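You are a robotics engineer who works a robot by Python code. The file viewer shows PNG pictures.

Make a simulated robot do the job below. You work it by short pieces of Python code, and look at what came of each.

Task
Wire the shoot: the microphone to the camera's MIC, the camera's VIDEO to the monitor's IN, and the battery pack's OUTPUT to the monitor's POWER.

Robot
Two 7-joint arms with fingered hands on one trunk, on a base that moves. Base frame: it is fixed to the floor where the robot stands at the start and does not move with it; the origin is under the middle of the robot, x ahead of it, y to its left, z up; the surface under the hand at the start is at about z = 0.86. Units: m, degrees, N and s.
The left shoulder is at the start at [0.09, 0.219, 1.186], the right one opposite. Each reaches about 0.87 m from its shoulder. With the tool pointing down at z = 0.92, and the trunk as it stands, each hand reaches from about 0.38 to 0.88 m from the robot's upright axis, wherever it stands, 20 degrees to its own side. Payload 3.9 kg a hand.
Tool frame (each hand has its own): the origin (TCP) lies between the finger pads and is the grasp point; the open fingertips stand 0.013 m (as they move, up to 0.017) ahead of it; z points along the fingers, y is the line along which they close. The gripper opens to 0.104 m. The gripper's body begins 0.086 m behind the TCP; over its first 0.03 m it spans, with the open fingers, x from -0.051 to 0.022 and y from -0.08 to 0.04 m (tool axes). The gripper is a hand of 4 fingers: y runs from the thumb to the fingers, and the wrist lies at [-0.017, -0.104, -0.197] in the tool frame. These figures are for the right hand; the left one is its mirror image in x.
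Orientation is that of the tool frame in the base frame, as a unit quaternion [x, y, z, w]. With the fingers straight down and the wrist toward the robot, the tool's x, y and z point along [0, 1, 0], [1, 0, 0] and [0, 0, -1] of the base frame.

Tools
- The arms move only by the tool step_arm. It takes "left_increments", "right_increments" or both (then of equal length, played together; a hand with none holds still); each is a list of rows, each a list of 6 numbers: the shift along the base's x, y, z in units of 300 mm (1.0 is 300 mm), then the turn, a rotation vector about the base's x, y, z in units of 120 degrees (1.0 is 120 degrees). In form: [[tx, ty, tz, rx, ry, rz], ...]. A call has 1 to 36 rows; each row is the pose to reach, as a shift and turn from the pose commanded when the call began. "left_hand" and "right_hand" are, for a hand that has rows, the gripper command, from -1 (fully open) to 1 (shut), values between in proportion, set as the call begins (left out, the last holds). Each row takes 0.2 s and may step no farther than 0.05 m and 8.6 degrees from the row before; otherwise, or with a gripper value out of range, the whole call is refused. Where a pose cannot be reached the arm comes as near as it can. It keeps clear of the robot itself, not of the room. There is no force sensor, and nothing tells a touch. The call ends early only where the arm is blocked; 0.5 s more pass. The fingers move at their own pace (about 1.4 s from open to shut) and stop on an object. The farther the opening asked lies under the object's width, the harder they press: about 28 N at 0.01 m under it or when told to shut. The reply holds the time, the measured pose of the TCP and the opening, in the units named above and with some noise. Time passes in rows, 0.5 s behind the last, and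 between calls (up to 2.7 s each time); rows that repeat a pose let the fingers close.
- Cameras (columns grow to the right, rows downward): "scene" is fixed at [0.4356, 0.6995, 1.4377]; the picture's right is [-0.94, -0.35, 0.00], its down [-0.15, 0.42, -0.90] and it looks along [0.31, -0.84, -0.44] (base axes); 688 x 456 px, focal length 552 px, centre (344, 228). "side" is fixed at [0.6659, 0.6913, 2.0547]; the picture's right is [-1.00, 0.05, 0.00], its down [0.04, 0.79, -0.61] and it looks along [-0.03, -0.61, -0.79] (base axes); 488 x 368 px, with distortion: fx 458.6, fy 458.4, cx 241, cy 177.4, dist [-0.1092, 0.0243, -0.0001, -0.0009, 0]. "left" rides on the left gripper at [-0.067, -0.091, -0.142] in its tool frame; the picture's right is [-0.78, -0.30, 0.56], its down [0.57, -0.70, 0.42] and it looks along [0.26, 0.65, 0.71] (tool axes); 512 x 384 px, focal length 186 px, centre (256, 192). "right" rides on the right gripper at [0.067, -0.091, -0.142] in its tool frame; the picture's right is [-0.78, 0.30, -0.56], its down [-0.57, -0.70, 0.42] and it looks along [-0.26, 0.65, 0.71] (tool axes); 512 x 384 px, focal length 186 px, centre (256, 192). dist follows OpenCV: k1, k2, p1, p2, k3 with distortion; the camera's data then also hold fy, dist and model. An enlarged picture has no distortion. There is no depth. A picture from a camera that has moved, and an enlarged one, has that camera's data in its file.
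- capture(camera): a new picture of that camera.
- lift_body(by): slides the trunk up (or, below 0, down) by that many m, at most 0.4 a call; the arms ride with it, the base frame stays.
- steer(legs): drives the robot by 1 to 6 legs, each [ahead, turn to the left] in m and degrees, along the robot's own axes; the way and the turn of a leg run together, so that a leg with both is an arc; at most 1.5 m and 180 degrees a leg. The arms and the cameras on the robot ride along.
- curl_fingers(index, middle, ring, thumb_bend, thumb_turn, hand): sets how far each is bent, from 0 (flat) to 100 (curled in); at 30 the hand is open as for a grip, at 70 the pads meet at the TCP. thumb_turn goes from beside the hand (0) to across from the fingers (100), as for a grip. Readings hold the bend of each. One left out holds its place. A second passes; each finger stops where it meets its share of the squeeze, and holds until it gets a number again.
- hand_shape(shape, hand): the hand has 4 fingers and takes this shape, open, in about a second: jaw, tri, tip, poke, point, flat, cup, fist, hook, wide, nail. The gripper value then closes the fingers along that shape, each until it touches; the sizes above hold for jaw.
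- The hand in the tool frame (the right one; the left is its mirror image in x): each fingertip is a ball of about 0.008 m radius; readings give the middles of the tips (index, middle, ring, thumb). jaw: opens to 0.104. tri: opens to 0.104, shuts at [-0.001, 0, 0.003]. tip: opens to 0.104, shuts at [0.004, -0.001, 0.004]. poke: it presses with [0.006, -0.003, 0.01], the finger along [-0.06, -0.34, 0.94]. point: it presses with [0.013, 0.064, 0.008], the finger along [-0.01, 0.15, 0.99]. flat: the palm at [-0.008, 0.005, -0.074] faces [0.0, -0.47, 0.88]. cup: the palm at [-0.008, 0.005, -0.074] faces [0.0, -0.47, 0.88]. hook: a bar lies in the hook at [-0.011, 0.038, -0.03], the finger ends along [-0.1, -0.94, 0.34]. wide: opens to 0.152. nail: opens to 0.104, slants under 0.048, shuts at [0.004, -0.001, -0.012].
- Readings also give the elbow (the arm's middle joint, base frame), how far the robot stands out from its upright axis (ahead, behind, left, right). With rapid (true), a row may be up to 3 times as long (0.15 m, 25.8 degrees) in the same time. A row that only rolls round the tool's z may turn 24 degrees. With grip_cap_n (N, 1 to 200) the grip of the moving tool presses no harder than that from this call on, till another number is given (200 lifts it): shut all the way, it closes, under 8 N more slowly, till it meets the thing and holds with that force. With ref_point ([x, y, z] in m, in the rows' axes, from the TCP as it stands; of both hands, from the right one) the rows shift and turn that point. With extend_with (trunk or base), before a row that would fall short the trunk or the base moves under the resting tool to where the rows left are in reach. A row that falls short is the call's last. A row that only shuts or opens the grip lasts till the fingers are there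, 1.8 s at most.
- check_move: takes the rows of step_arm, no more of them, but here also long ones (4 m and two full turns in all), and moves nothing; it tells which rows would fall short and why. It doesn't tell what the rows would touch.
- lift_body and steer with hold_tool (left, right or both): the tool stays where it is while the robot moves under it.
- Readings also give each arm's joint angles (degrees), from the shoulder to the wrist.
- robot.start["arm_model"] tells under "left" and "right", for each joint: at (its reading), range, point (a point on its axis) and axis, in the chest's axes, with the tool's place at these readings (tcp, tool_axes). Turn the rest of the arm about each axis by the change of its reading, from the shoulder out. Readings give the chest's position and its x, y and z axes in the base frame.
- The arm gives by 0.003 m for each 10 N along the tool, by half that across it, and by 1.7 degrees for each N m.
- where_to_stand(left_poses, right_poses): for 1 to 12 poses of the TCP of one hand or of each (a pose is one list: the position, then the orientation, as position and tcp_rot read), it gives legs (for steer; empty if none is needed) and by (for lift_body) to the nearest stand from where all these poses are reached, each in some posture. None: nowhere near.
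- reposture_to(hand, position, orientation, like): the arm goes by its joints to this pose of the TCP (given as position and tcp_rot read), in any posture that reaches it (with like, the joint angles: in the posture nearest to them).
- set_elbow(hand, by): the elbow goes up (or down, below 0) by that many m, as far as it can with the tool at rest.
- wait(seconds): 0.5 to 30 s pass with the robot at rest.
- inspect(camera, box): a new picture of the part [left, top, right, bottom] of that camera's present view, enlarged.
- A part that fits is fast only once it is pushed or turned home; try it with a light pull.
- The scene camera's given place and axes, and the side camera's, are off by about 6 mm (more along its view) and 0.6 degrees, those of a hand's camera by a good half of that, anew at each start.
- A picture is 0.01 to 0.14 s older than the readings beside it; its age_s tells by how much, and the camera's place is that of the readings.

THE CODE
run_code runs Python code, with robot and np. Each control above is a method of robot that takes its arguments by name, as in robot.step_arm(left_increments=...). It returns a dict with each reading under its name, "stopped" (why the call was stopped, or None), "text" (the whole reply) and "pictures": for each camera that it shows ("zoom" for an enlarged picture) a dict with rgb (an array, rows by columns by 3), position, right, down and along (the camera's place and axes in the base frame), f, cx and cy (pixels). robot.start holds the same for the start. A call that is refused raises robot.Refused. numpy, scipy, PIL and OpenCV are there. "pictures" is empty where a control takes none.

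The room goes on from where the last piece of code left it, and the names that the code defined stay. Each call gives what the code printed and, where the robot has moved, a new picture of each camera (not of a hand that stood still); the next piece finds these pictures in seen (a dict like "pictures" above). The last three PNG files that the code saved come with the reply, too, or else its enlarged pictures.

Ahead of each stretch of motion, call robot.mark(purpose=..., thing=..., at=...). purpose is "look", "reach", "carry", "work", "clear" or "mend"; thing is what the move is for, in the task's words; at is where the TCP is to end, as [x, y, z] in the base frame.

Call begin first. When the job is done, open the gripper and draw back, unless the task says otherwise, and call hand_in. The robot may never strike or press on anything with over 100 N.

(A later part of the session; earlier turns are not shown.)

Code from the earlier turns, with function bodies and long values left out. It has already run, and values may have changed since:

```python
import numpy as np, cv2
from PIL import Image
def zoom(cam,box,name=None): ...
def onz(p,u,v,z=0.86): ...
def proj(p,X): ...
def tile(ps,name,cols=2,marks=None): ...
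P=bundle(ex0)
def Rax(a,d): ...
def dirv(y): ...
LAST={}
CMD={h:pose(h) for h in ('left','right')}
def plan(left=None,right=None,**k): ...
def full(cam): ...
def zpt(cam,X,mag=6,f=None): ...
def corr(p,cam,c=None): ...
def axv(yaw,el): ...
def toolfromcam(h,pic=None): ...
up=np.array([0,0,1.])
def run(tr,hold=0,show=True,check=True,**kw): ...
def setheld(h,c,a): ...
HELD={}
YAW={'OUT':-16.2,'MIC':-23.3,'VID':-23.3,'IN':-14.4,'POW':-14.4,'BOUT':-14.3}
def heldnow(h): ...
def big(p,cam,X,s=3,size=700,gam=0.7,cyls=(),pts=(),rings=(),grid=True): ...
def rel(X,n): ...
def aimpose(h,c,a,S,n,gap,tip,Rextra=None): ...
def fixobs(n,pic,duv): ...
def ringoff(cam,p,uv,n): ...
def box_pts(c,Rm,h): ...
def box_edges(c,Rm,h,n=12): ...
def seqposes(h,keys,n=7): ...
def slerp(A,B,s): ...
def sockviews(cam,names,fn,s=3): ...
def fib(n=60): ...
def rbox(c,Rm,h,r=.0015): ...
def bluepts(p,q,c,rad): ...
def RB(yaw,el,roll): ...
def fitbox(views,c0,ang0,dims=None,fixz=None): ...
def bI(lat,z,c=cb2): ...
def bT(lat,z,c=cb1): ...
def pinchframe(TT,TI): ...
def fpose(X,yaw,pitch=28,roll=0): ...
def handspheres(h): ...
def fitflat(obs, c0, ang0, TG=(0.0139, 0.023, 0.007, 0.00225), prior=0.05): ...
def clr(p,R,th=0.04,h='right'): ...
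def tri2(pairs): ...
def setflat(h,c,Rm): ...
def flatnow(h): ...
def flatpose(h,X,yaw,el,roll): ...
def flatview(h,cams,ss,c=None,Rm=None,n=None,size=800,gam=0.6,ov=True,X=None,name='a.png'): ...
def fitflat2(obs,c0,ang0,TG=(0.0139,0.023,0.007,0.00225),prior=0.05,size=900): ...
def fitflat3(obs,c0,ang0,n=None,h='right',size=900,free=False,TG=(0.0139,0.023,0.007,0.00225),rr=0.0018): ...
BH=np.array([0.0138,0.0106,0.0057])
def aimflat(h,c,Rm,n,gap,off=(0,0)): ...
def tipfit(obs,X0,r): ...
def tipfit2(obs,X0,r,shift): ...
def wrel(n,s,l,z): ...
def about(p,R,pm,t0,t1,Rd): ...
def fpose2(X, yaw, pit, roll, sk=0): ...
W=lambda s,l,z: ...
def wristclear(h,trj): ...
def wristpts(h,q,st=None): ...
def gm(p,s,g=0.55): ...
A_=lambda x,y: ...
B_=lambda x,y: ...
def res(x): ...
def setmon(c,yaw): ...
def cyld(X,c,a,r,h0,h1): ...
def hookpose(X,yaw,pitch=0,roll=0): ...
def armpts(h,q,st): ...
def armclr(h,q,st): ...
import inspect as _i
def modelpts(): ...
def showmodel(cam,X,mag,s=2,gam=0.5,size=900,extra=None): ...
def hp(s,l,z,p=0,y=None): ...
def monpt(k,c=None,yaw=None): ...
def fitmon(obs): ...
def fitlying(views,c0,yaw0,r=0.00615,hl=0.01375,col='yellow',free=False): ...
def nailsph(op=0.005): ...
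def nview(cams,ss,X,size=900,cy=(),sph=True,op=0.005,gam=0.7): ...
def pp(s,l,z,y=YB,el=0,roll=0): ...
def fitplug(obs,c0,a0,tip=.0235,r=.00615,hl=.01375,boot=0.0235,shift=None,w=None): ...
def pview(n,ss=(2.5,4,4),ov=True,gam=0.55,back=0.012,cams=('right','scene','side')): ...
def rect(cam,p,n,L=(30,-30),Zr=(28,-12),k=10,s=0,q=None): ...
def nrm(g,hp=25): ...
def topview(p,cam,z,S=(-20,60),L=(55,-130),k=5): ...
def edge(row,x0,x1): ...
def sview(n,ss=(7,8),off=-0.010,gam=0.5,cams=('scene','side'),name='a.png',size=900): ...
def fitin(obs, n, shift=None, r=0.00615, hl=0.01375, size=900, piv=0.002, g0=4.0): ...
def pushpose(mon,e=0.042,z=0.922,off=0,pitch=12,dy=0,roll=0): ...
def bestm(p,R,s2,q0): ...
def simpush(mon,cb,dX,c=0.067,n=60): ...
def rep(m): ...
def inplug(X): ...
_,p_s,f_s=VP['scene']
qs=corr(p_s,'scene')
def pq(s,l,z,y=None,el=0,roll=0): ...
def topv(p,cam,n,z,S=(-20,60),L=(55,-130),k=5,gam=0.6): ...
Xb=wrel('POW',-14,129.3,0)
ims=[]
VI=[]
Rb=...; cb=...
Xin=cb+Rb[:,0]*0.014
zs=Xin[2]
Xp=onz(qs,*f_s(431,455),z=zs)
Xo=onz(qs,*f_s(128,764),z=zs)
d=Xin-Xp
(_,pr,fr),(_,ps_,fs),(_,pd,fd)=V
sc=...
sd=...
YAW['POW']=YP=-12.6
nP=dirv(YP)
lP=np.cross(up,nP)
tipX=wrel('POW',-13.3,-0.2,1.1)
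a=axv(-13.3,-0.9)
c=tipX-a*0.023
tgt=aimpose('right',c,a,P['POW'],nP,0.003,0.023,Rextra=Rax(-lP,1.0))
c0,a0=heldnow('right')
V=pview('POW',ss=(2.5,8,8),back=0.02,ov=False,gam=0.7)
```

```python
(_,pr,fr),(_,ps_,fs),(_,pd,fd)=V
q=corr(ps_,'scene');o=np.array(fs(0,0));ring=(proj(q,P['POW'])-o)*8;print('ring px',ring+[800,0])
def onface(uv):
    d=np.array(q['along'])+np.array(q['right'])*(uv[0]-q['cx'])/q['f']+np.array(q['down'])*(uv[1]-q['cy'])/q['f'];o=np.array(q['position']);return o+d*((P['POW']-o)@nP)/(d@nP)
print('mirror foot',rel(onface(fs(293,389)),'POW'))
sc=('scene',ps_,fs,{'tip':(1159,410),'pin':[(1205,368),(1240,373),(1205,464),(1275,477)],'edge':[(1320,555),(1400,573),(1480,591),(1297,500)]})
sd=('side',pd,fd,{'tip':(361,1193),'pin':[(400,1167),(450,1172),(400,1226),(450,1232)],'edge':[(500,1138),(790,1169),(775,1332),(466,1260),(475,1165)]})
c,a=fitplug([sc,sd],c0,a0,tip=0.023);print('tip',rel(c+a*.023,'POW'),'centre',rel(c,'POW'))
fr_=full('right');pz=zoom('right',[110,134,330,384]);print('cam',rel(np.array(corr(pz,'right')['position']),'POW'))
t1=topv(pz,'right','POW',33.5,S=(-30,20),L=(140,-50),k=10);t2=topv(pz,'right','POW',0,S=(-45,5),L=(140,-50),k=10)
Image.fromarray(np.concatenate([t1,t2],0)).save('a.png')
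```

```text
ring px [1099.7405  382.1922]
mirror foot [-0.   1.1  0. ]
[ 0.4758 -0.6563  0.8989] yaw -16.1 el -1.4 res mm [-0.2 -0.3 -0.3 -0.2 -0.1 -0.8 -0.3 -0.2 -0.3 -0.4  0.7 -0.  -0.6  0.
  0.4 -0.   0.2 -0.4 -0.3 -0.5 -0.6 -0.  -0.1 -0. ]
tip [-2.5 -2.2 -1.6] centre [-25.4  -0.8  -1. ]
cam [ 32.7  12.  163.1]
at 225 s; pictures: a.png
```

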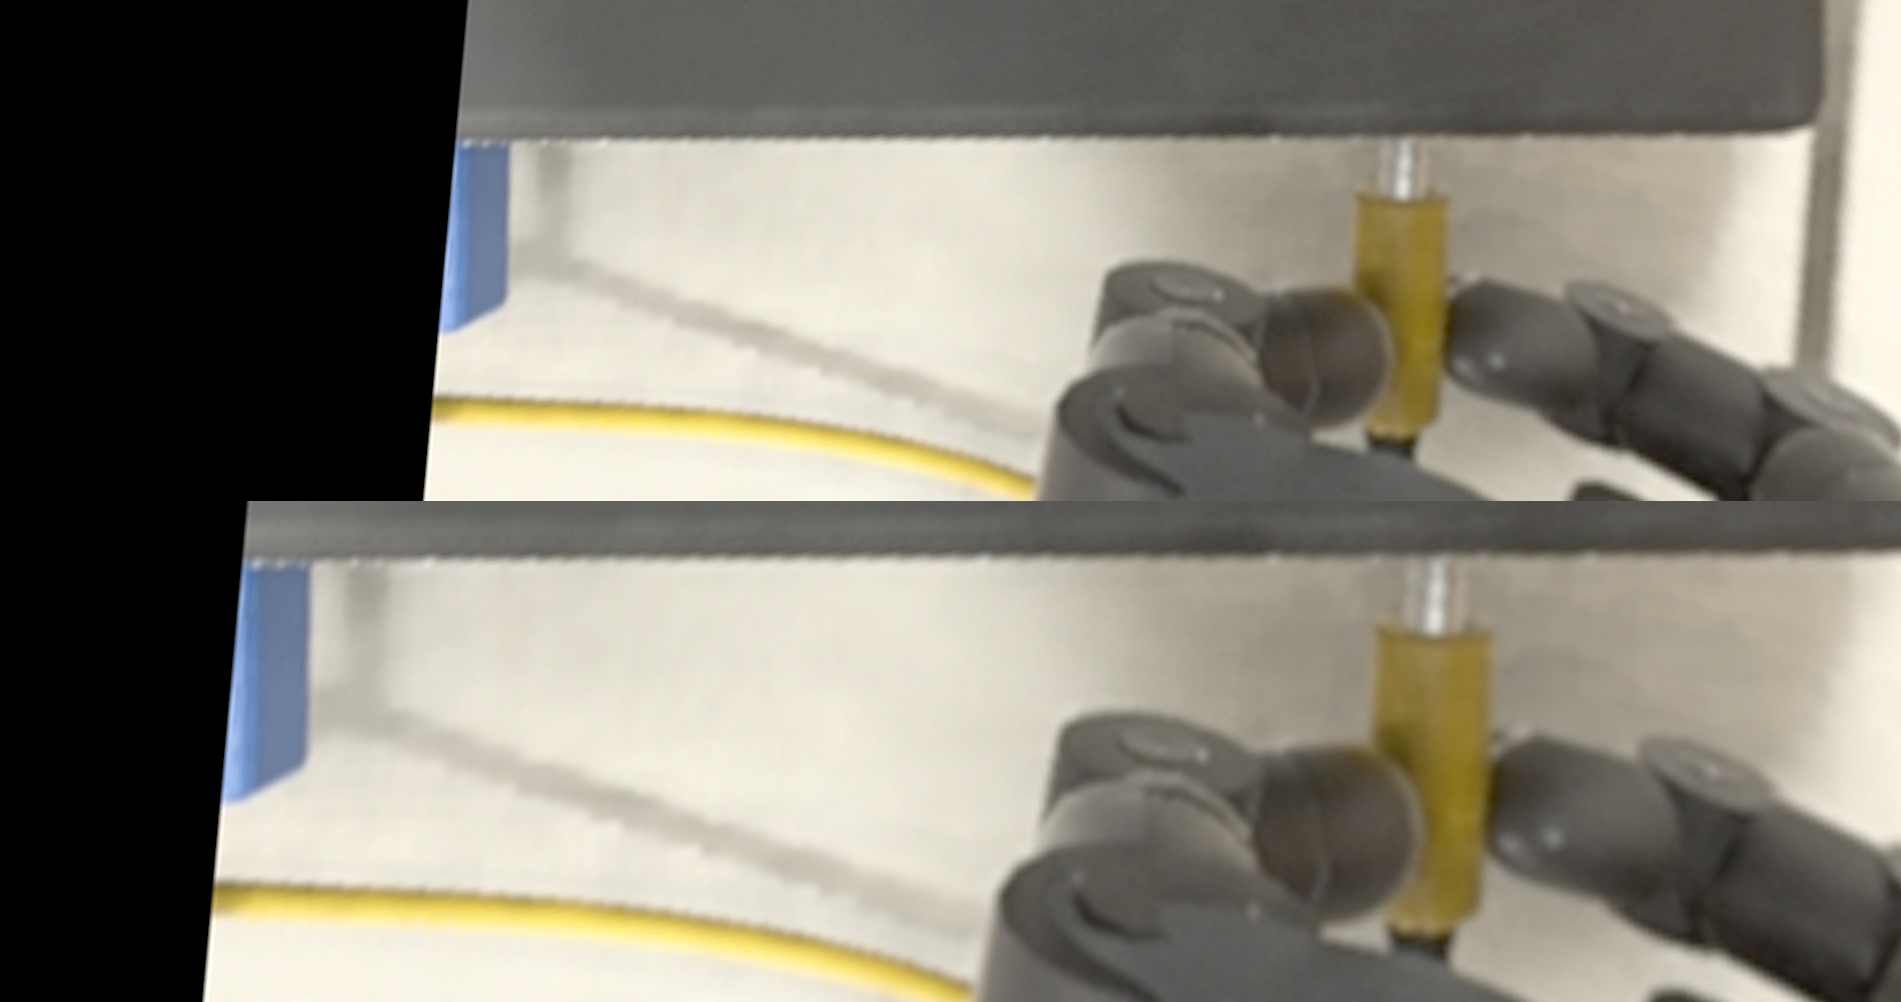

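```python
tipX=wrel('POW',-2.9,-1.1,-1.05);a=axv(-14.8,-0.3);c=tipX-a*0.023;setheld('right',c,a)
tgt=aimpose('right',c,a,P['POW'],nP,0.0012,0.023,Rextra=Rax(-lP,0.7))
run({'right':[(tgt[0]-nP*0.001,tgt[1]),tgt]})
c0,a0=heldnow('right');print(rel(c0+a0*.023,'POW'))
def rview(n,ss=(8,8),off=-0.004,gam=0.7,r=0.0031):
    ims=[];out=[];X=P[n]+dirv(YAW[n])*off
    for cam,s in zip(('scene','side'),ss):
        full(cam);p=zpt(cam,X,6);im,f=big(p,cam,X,s,900,gam=gam,rings=[(P[n],dirv(YAW[n]),r)],pts=[P[n]]);ims.append(im);out.append((cam,p,f))
    tile(ims,'a.png',2);return out
V=rview('POW',(11,11))
fr_=full('right');pz=zoom('right',[110,134,330,384]);print('cam',rel(np.array(corr(pz,'right')['position']),'POW'))
t1=topv(pz,'right','POW',33.5,S=(-30,20),L=(140,-50),k=10);t2=topv(pz,'right','POW',0,S=(-45,5),L=(140,-50),k=10)
Image.fromarray(np.concatenate([t1,t2],0)).save('b.png')
```

```text
NOTE ["right joints allow a turn about the tool's z of: [260.0, -60.0]"]
t 226.3 right [ 0.4733 -0.6562  0.8901] err mm [ 1.7 -0.  -1.2] deg [0.4 0.  0. ] open 0.0069 q [71.1, 100.8, -95.4, 95.3, -94.9, 63.3, -66.2] chest z 1.1965
[-2.4 -0.2 -1.2]
cam [ 29.9  14.4 163.5]
at 226 s; pictures: scene, side, a.png, b.png
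```

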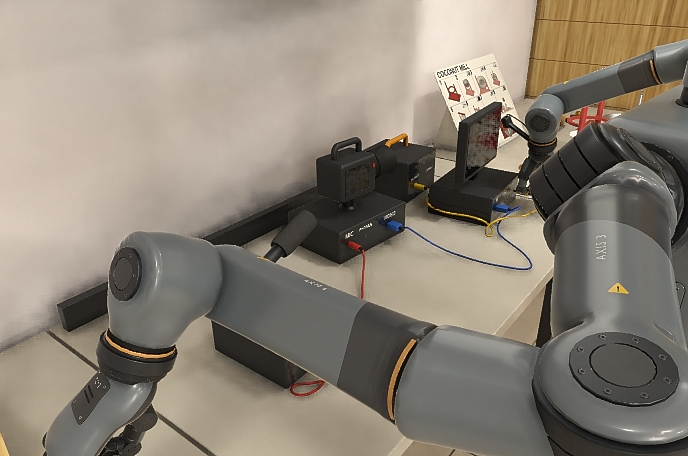

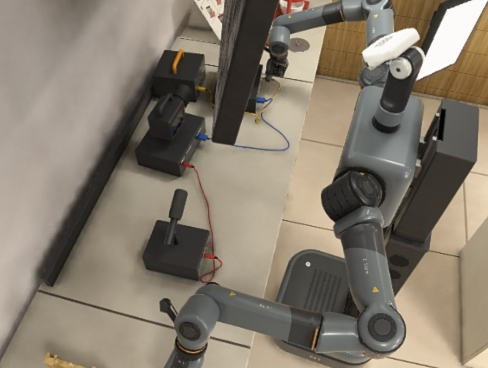

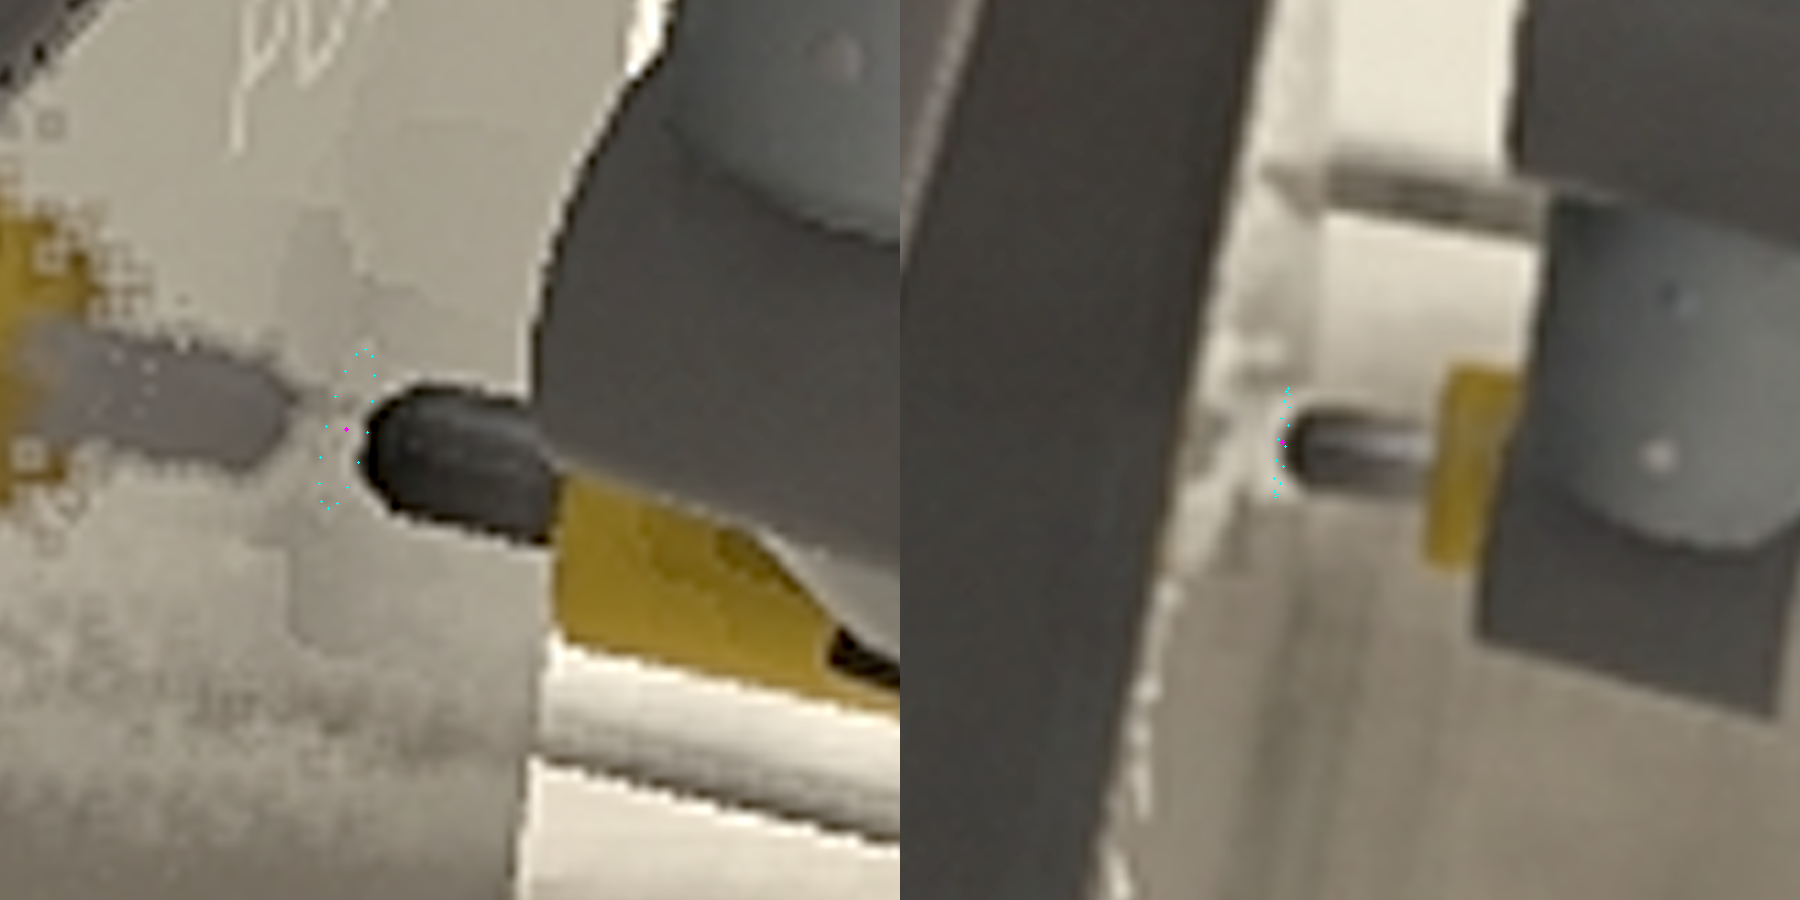

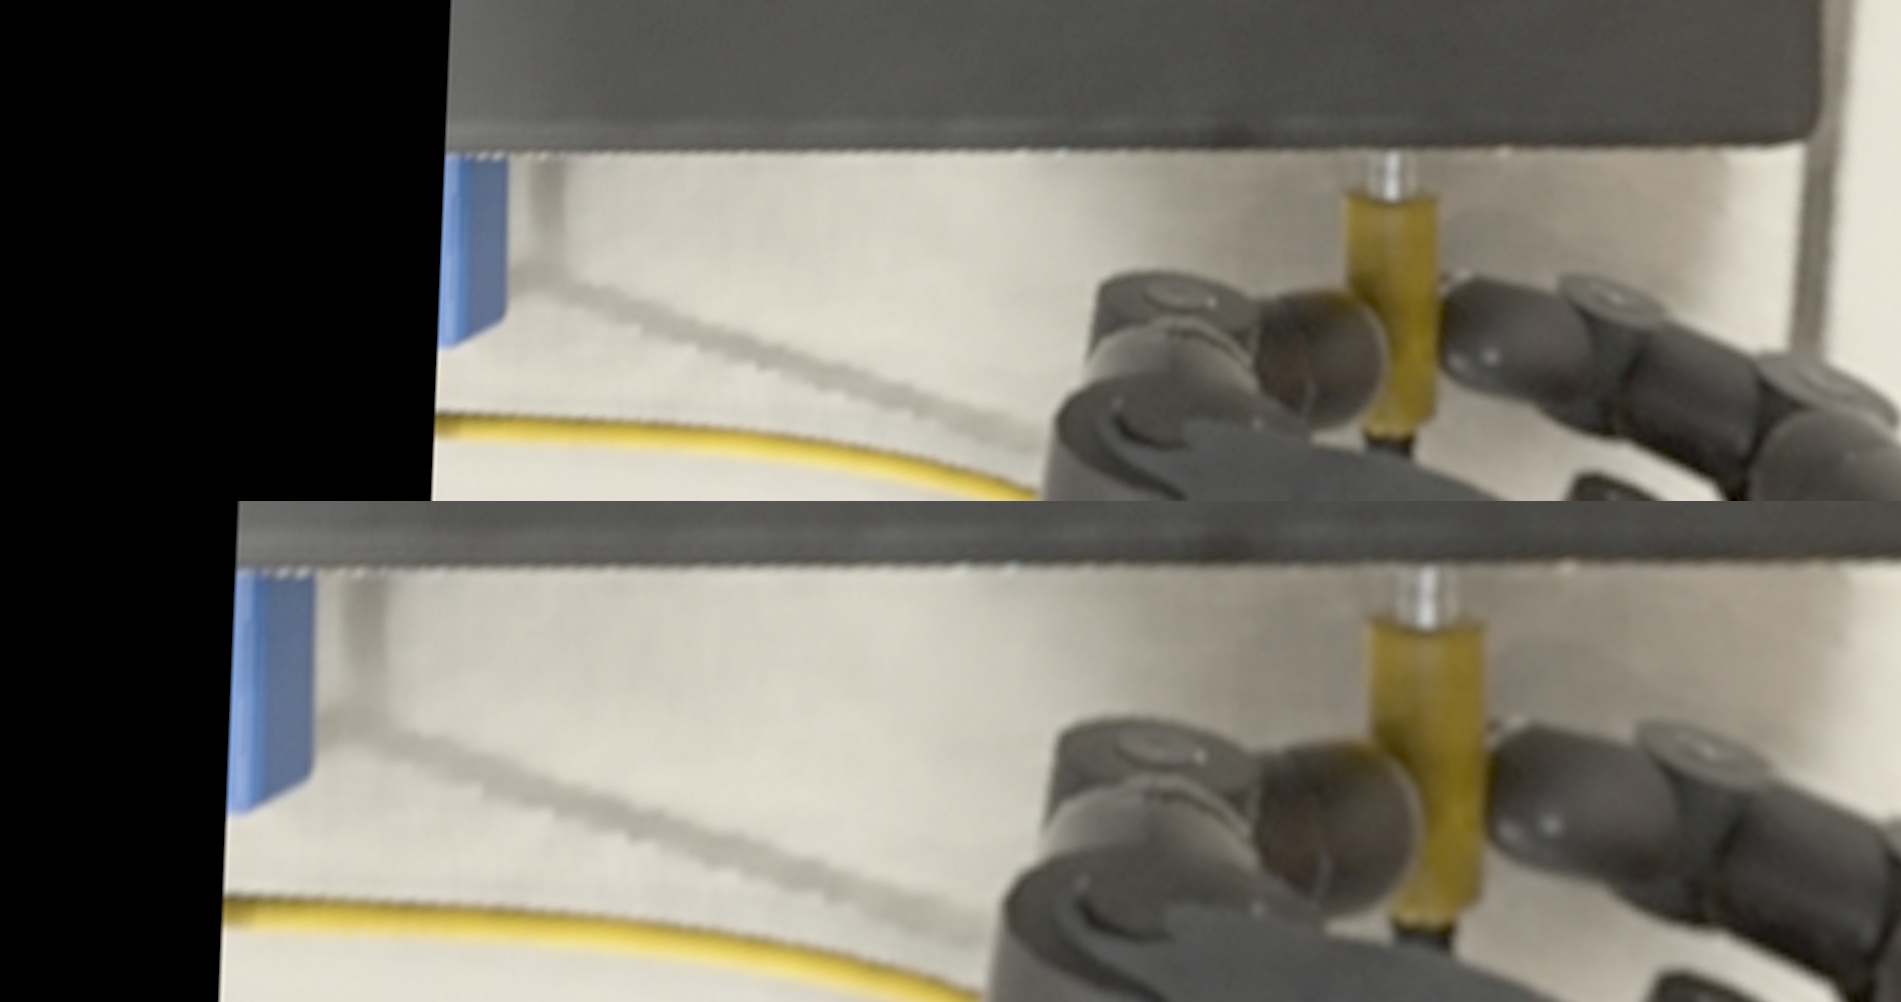

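```python
p,R=CMD['right'];p1=p-lP*0.0002+up*0.0003
run({'right':[(p1+nP*d*1e-3,R) for d in (0.5,2,3.5,5,6)]})
print(LAST['right_fingertips'])
V=rview('POW',(9,9),off=-0.008,r=0.00615)
fr_=full('right');pz=zoom('right',[110,134,330,384])
t2=topv(pz,'right','POW',0,S=(-45,5),L=(60,-50),k=14);Image.fromarray(t2).save('b.png')
```

```text
NOTE ["right joints allow a turn about the tool's z of: [260.0, -60.0]"]
t 227.8 right [ 0.4765 -0.6579  0.8906] err mm [-0.9 -0.2 -1. ] deg [ 0.4  0.  -0.1] open 0.007 q [71.1, 99.8, -95.1, 94.2, -94.7, 63.7, -66.3] chest z 1.1959
[[0.0075, 0.0068, -0.0122], [-0.0109, -0.003, -0.0562], [-0.0301, -0.0052, -0.0639], [0.0008, -0.014, -0.013]]
at 228 s; pictures: scene, right, side, a.png, b.png
```

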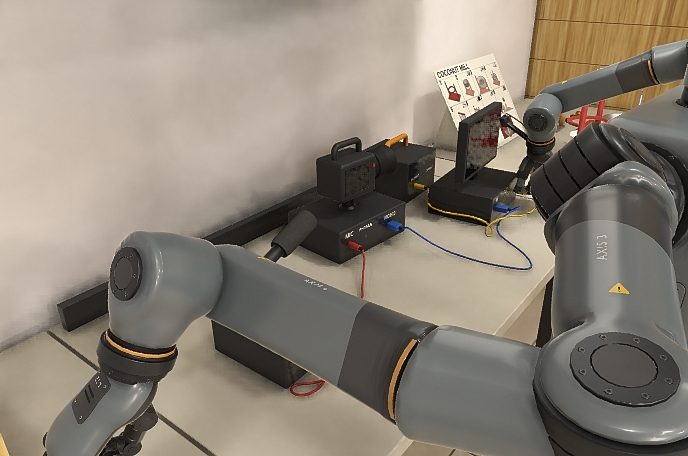

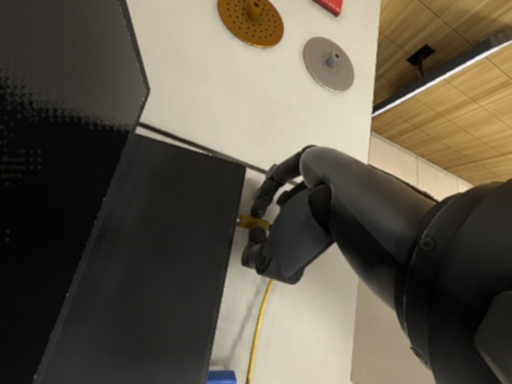

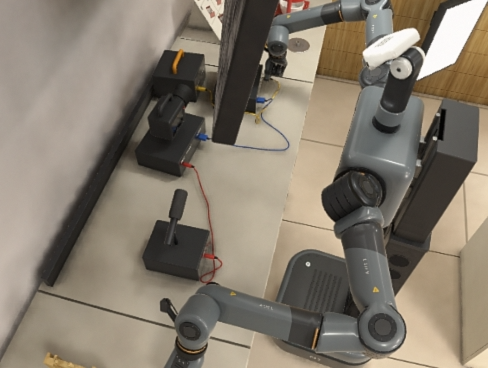

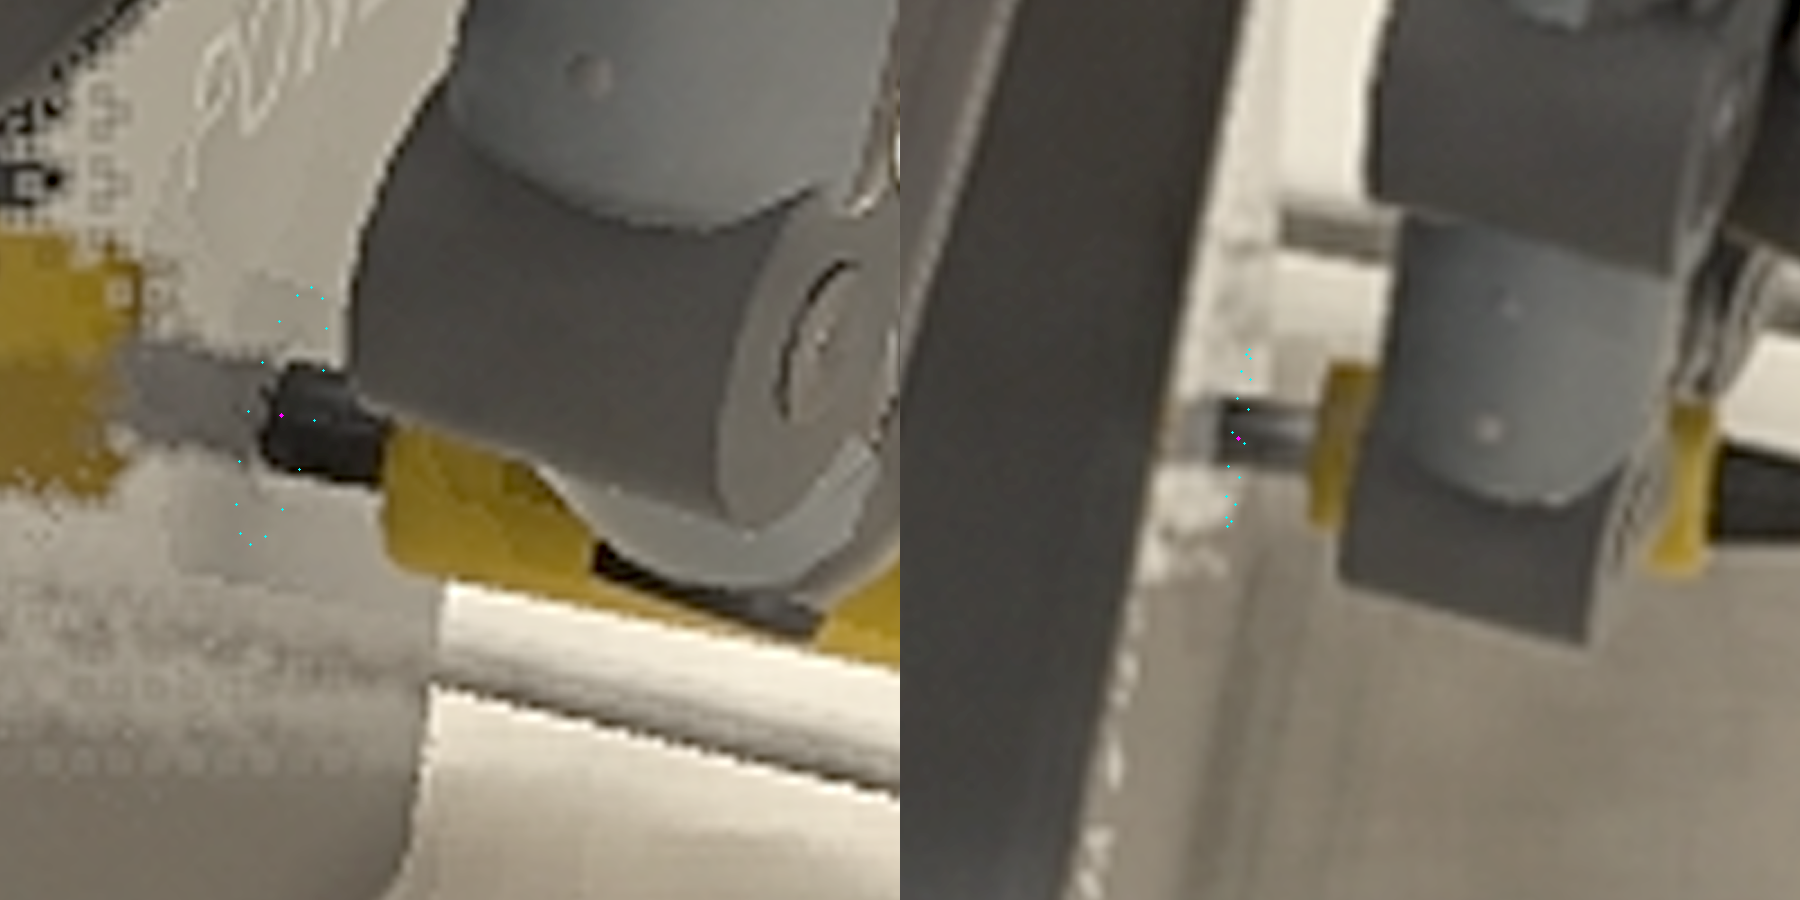

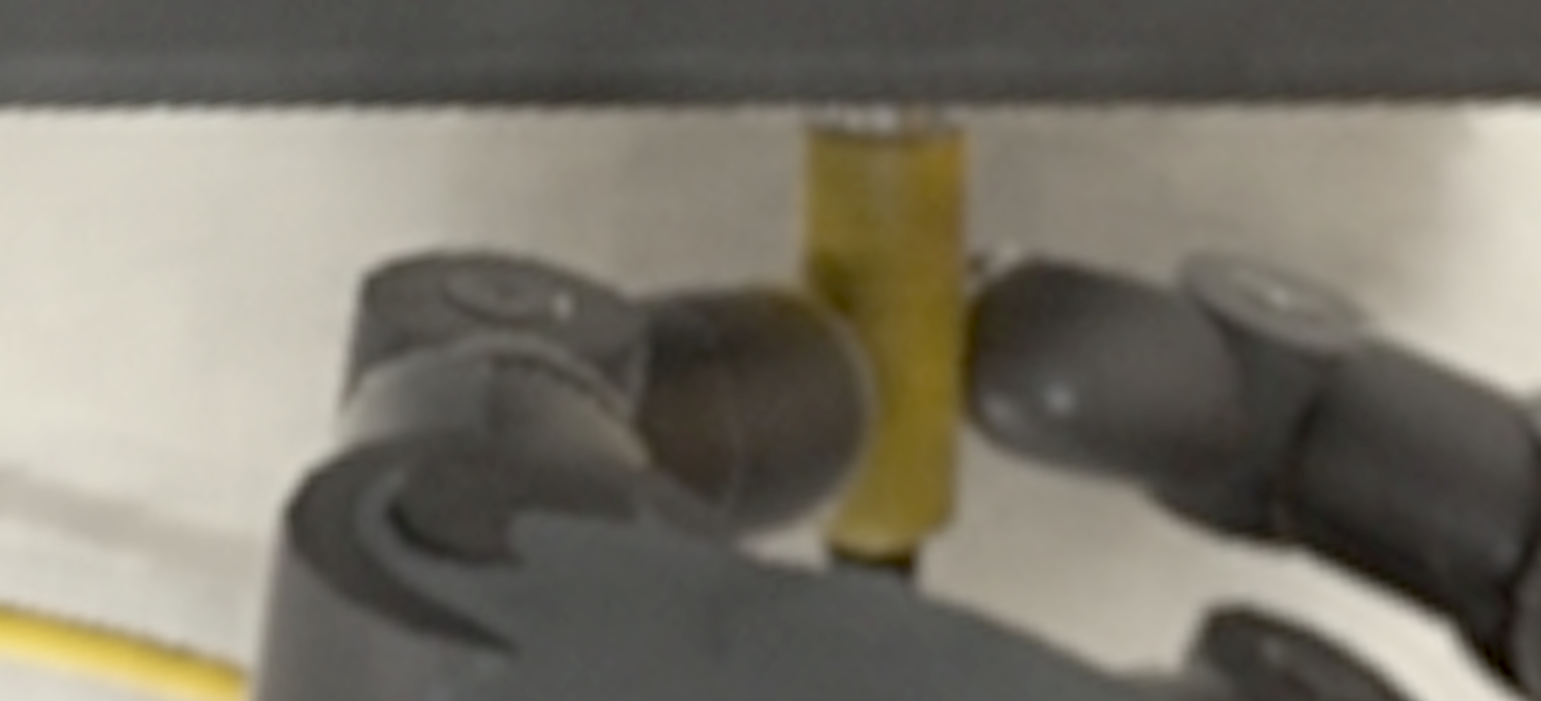

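```python
p,R=CMD['right']
run({'right':[(p-nP*0.0012,R)]*2},right_hand=1,grip_cap_n=16)
print(LAST['right_fingertips'])
p,R=CMD['right']
run({'right':[(p+nP*d*1e-3+lP*l_*1e-3+up*0.0002,R) for d,l_ in ((2,0.2),(4,0.7),(6,1.2),(8,1.6),(9.5,1.7),(10.5,1.7))]})
print(LAST['right_fingertips'])
V=rview('POW',(9,9),off=-0.008,r=0.00615)
fr_=full('right');pz=zoom('right',[110,134,330,384])
t2=topv(pz,'right','POW',0,S=(-45,5),L=(60,-50),k=14);Image.fromarray(t2).save('b.png')
```

```text
NOTE ["right joints allow a turn about the tool's z of: [260.0, -60.0]"]
t 228.7 right [ 0.4768 -0.6579  0.8904] err mm [ 0.5 -0.5 -1.2] deg [ 0.4  0.  -0.1] open 0.0046 q [71.1, 100.0, -95.1, 94.3, -94.7, 63.6, -66.3] chest z 1.1959
[[0.0087, 0.008, -0.0126], [-0.0109, -0.0018, -0.0571], [-0.0303, -0.0044, -0.0644], [0.0003, -0.0137, -0.0128]]
NOTE ["right joints allow a turn about the tool's z of: [260.0, -60.0]"]
t 230.4 right [ 0.4816 -0.6584  0.8905] err mm [-5.3 -0.3 -1.3] deg [ 0.3  0.2 -0.3] open 0.0043 q [71.2, 98.5, -94.7, 92.9, -94.6, 64.3, -66.2] chest z 1.1963
[[0.0087, 0.008, -0.0126], [-0.0109, -0.0018, -0.0571], [-0.0303, -0.0044, -0.0644], [-0.0016, -0.0125, -0.0139]]
at 230 s; pictures: scene, right, side, a.png, b.png
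```

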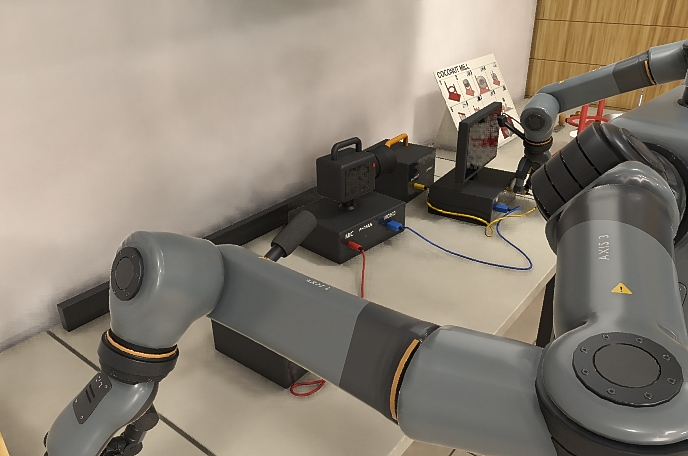

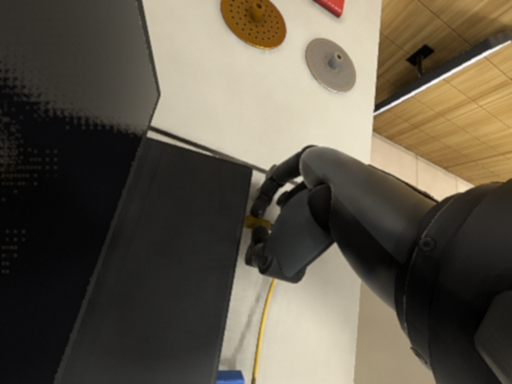

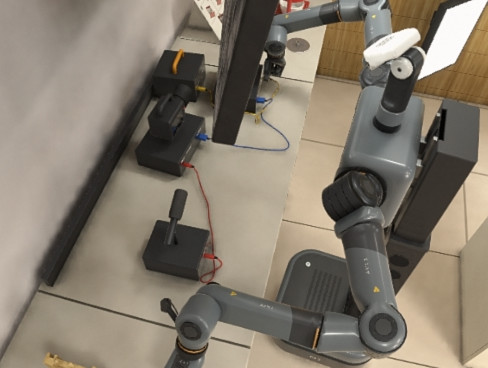

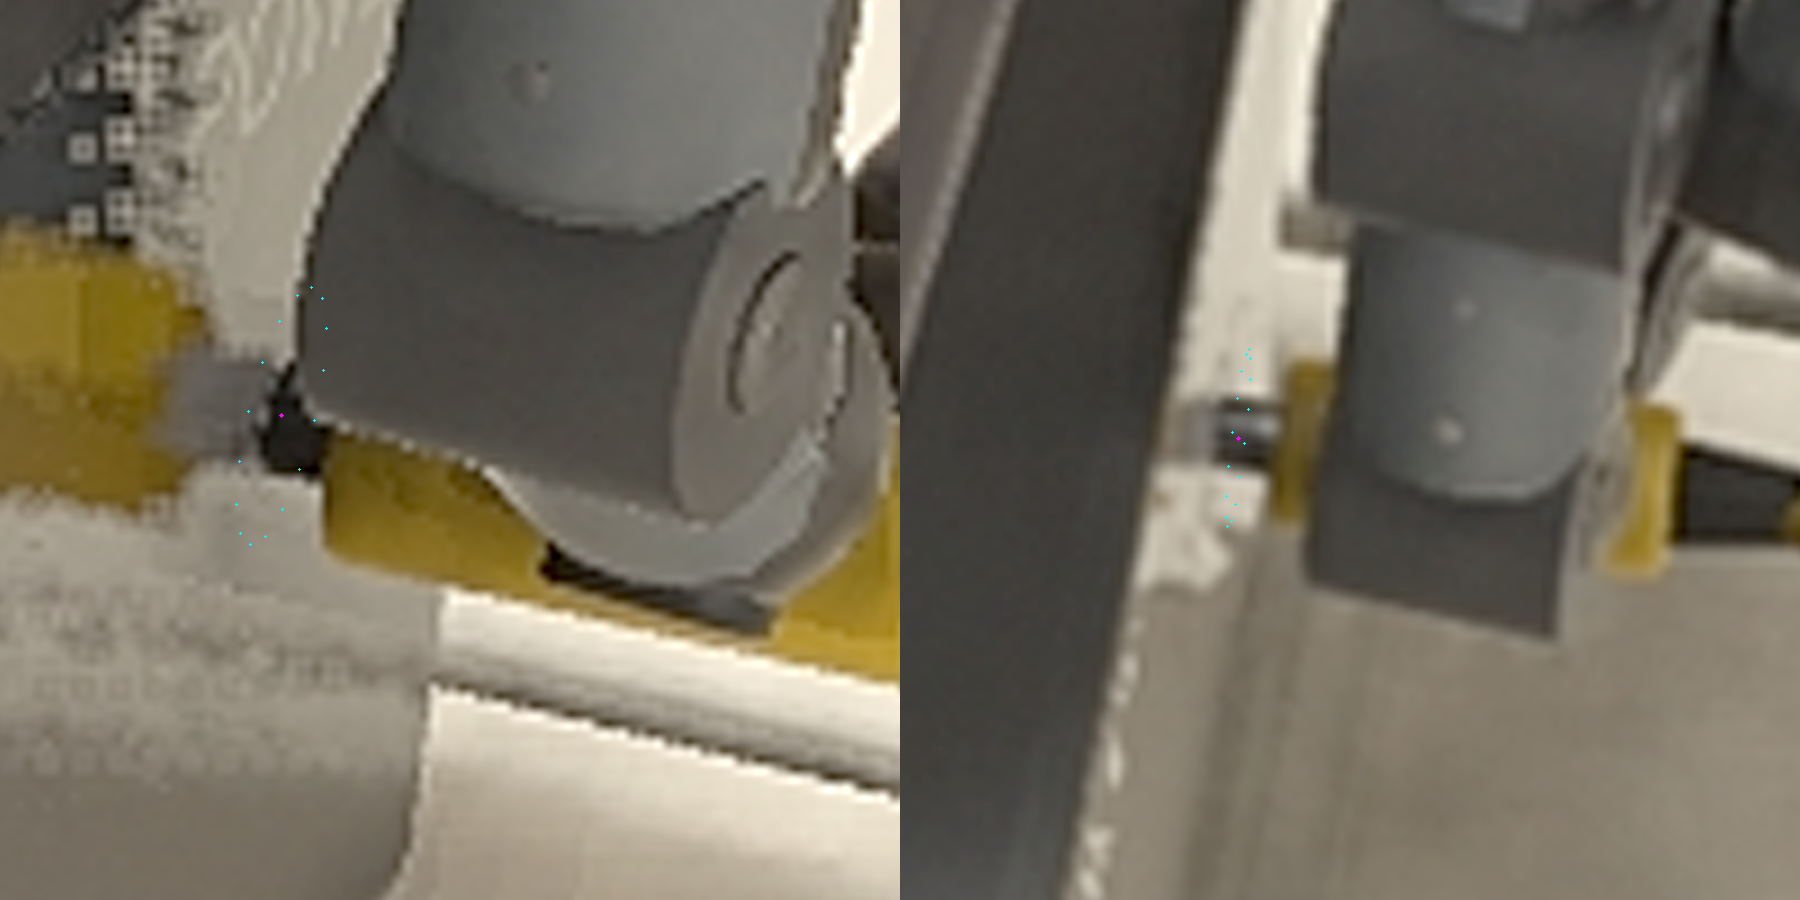

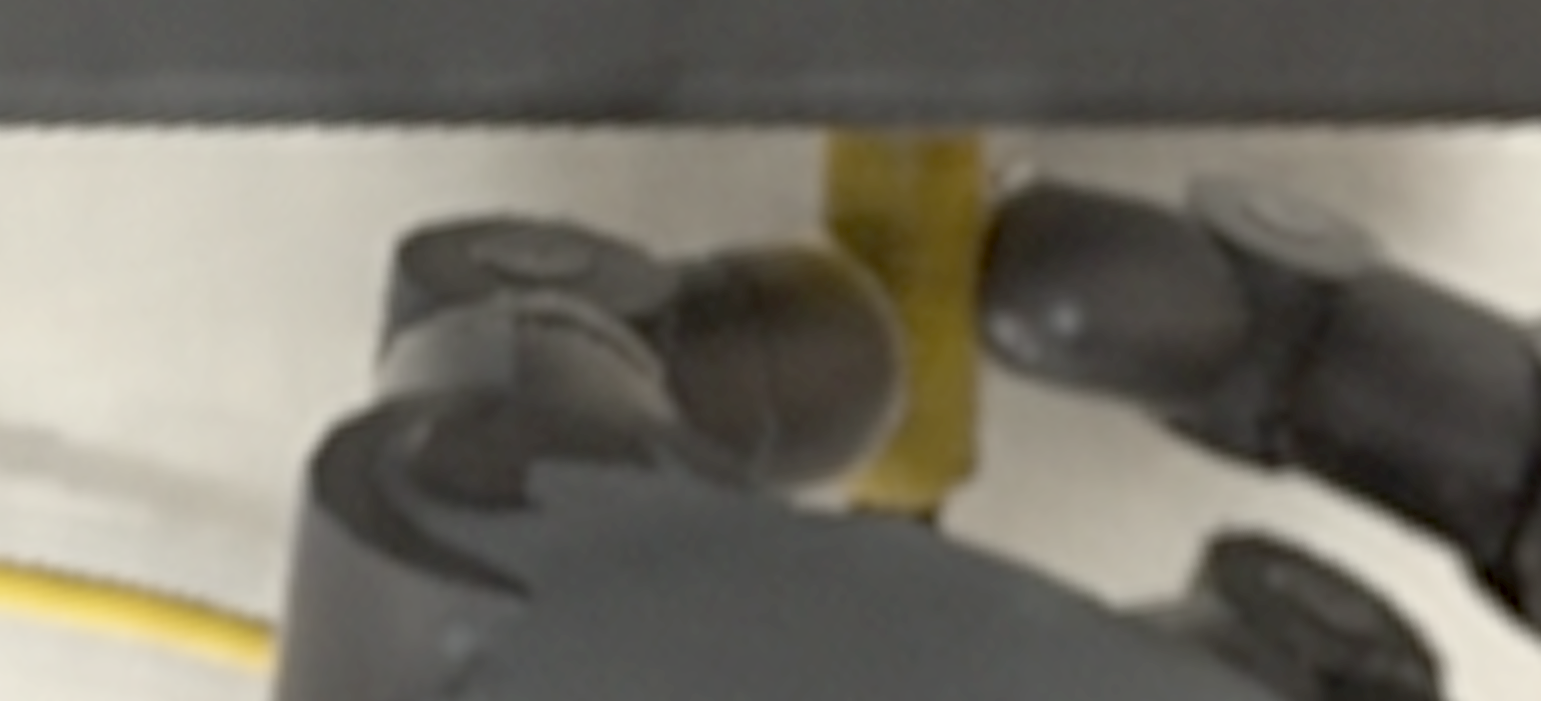

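```python
c,a=fitin([(V[0],{'edge':[(322,470),(323,530),(360,562),(450,583),(560,607),(700,638),(880,677)]}),(V[1],{'edge':[(1305,361),(1645,403),(1668,406),(1620,572),(1655,576),(1272,490),(1281,400),(1680,430),(1669,555)],'boot':(1795,505)})],'POW',{'side':np.array([-0.0006,0,-0.0002])})
p_,R_=toolfromcam('right');Xc=p_+R_@np.array([0.070,-0.099,-0.151]);print(rel(Xc,'POW'))
i3,v3=showmodel('scene',Xc+nP*0.015,6,3,extra=np.array([Xc]),gam=0.6,size=900)
full('scene');pa=zpt('scene',wrel('POW',40,100,0),5)
tile([i3,gm(pa,1.3,0.7)],'a.png')
```

```text
gap 4.0 dyaw -2.2 el -0.8 res [-0.1 -0.3 -0.2 -0.1 -0.1  0.   0.1 -0.4 -0.3 -0.3 -0.2 -0.2 -0.   0.1
 -0.3  0.1  0.4  0.1]
[ 43.8  13.9 173.9]
at 230 s; pictures: a.png
```

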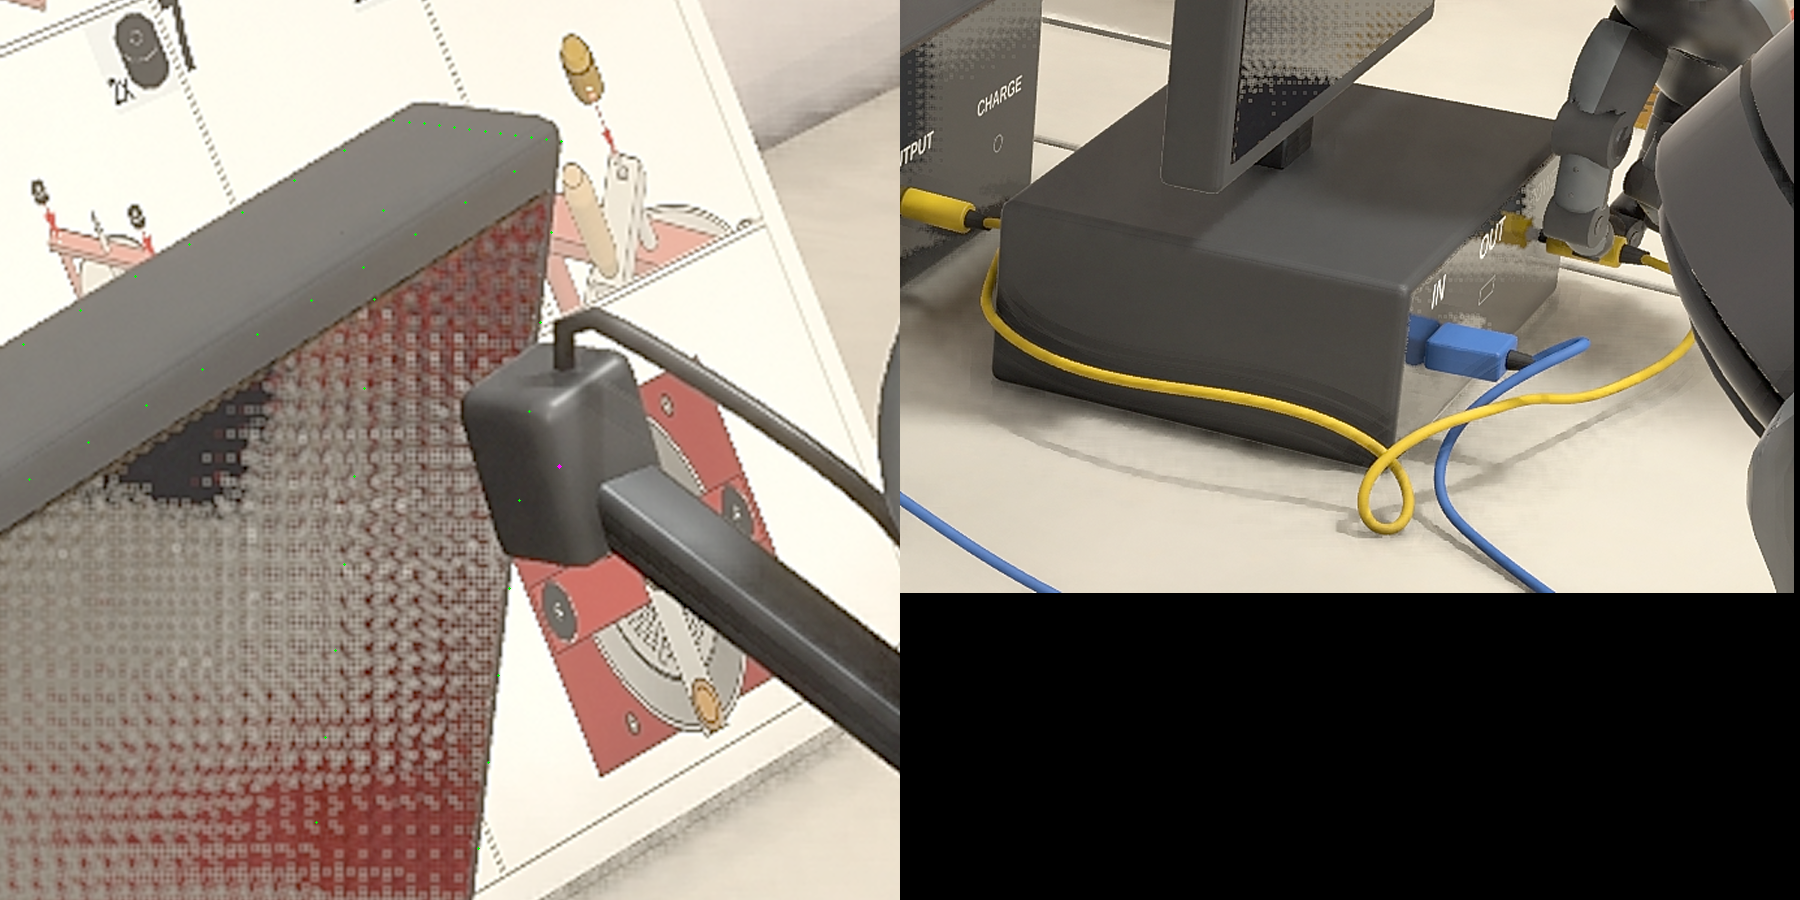

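```python
p,R=CMD['right']
run({'right':[(p-lP*d*1e-3+nP*e_*1e-3,R) for d,e_ in ((0.6,0),(1.2,0.2),(1.7,0.8))]})
print(LAST['right_fingertips'])
V=rview('POW',(9,9),off=-0.008,r=0.00615)
fr_=full('right');pz=zoom('right',[110,134,330,384])
t2=topv(pz,'right','POW',0,S=(-45,5),L=(60,-50),k=14);Image.fromarray(t2).save('b.png')
```

```text
NOTE ["right joints allow a turn about the tool's z of: [260.0, -60.0]"]
t 231.5 right [ 0.4827 -0.6613  0.891 ] err mm [-4.6 -1.4 -0.8] deg [ 0.3  0.2 -0.3] open 0.0042 q [71.1, 98.4, -94.7, 92.6, -94.4, 64.3, -66.5] chest z 1.1963
[[0.0087, 0.008, -0.0126], [-0.0109, -0.0018, -0.0571], [-0.0303, -0.0044, -0.0644], [-0.0016, -0.0125, -0.0139]]
at 232 s; pictures: scene, side, a.png, b.png
```

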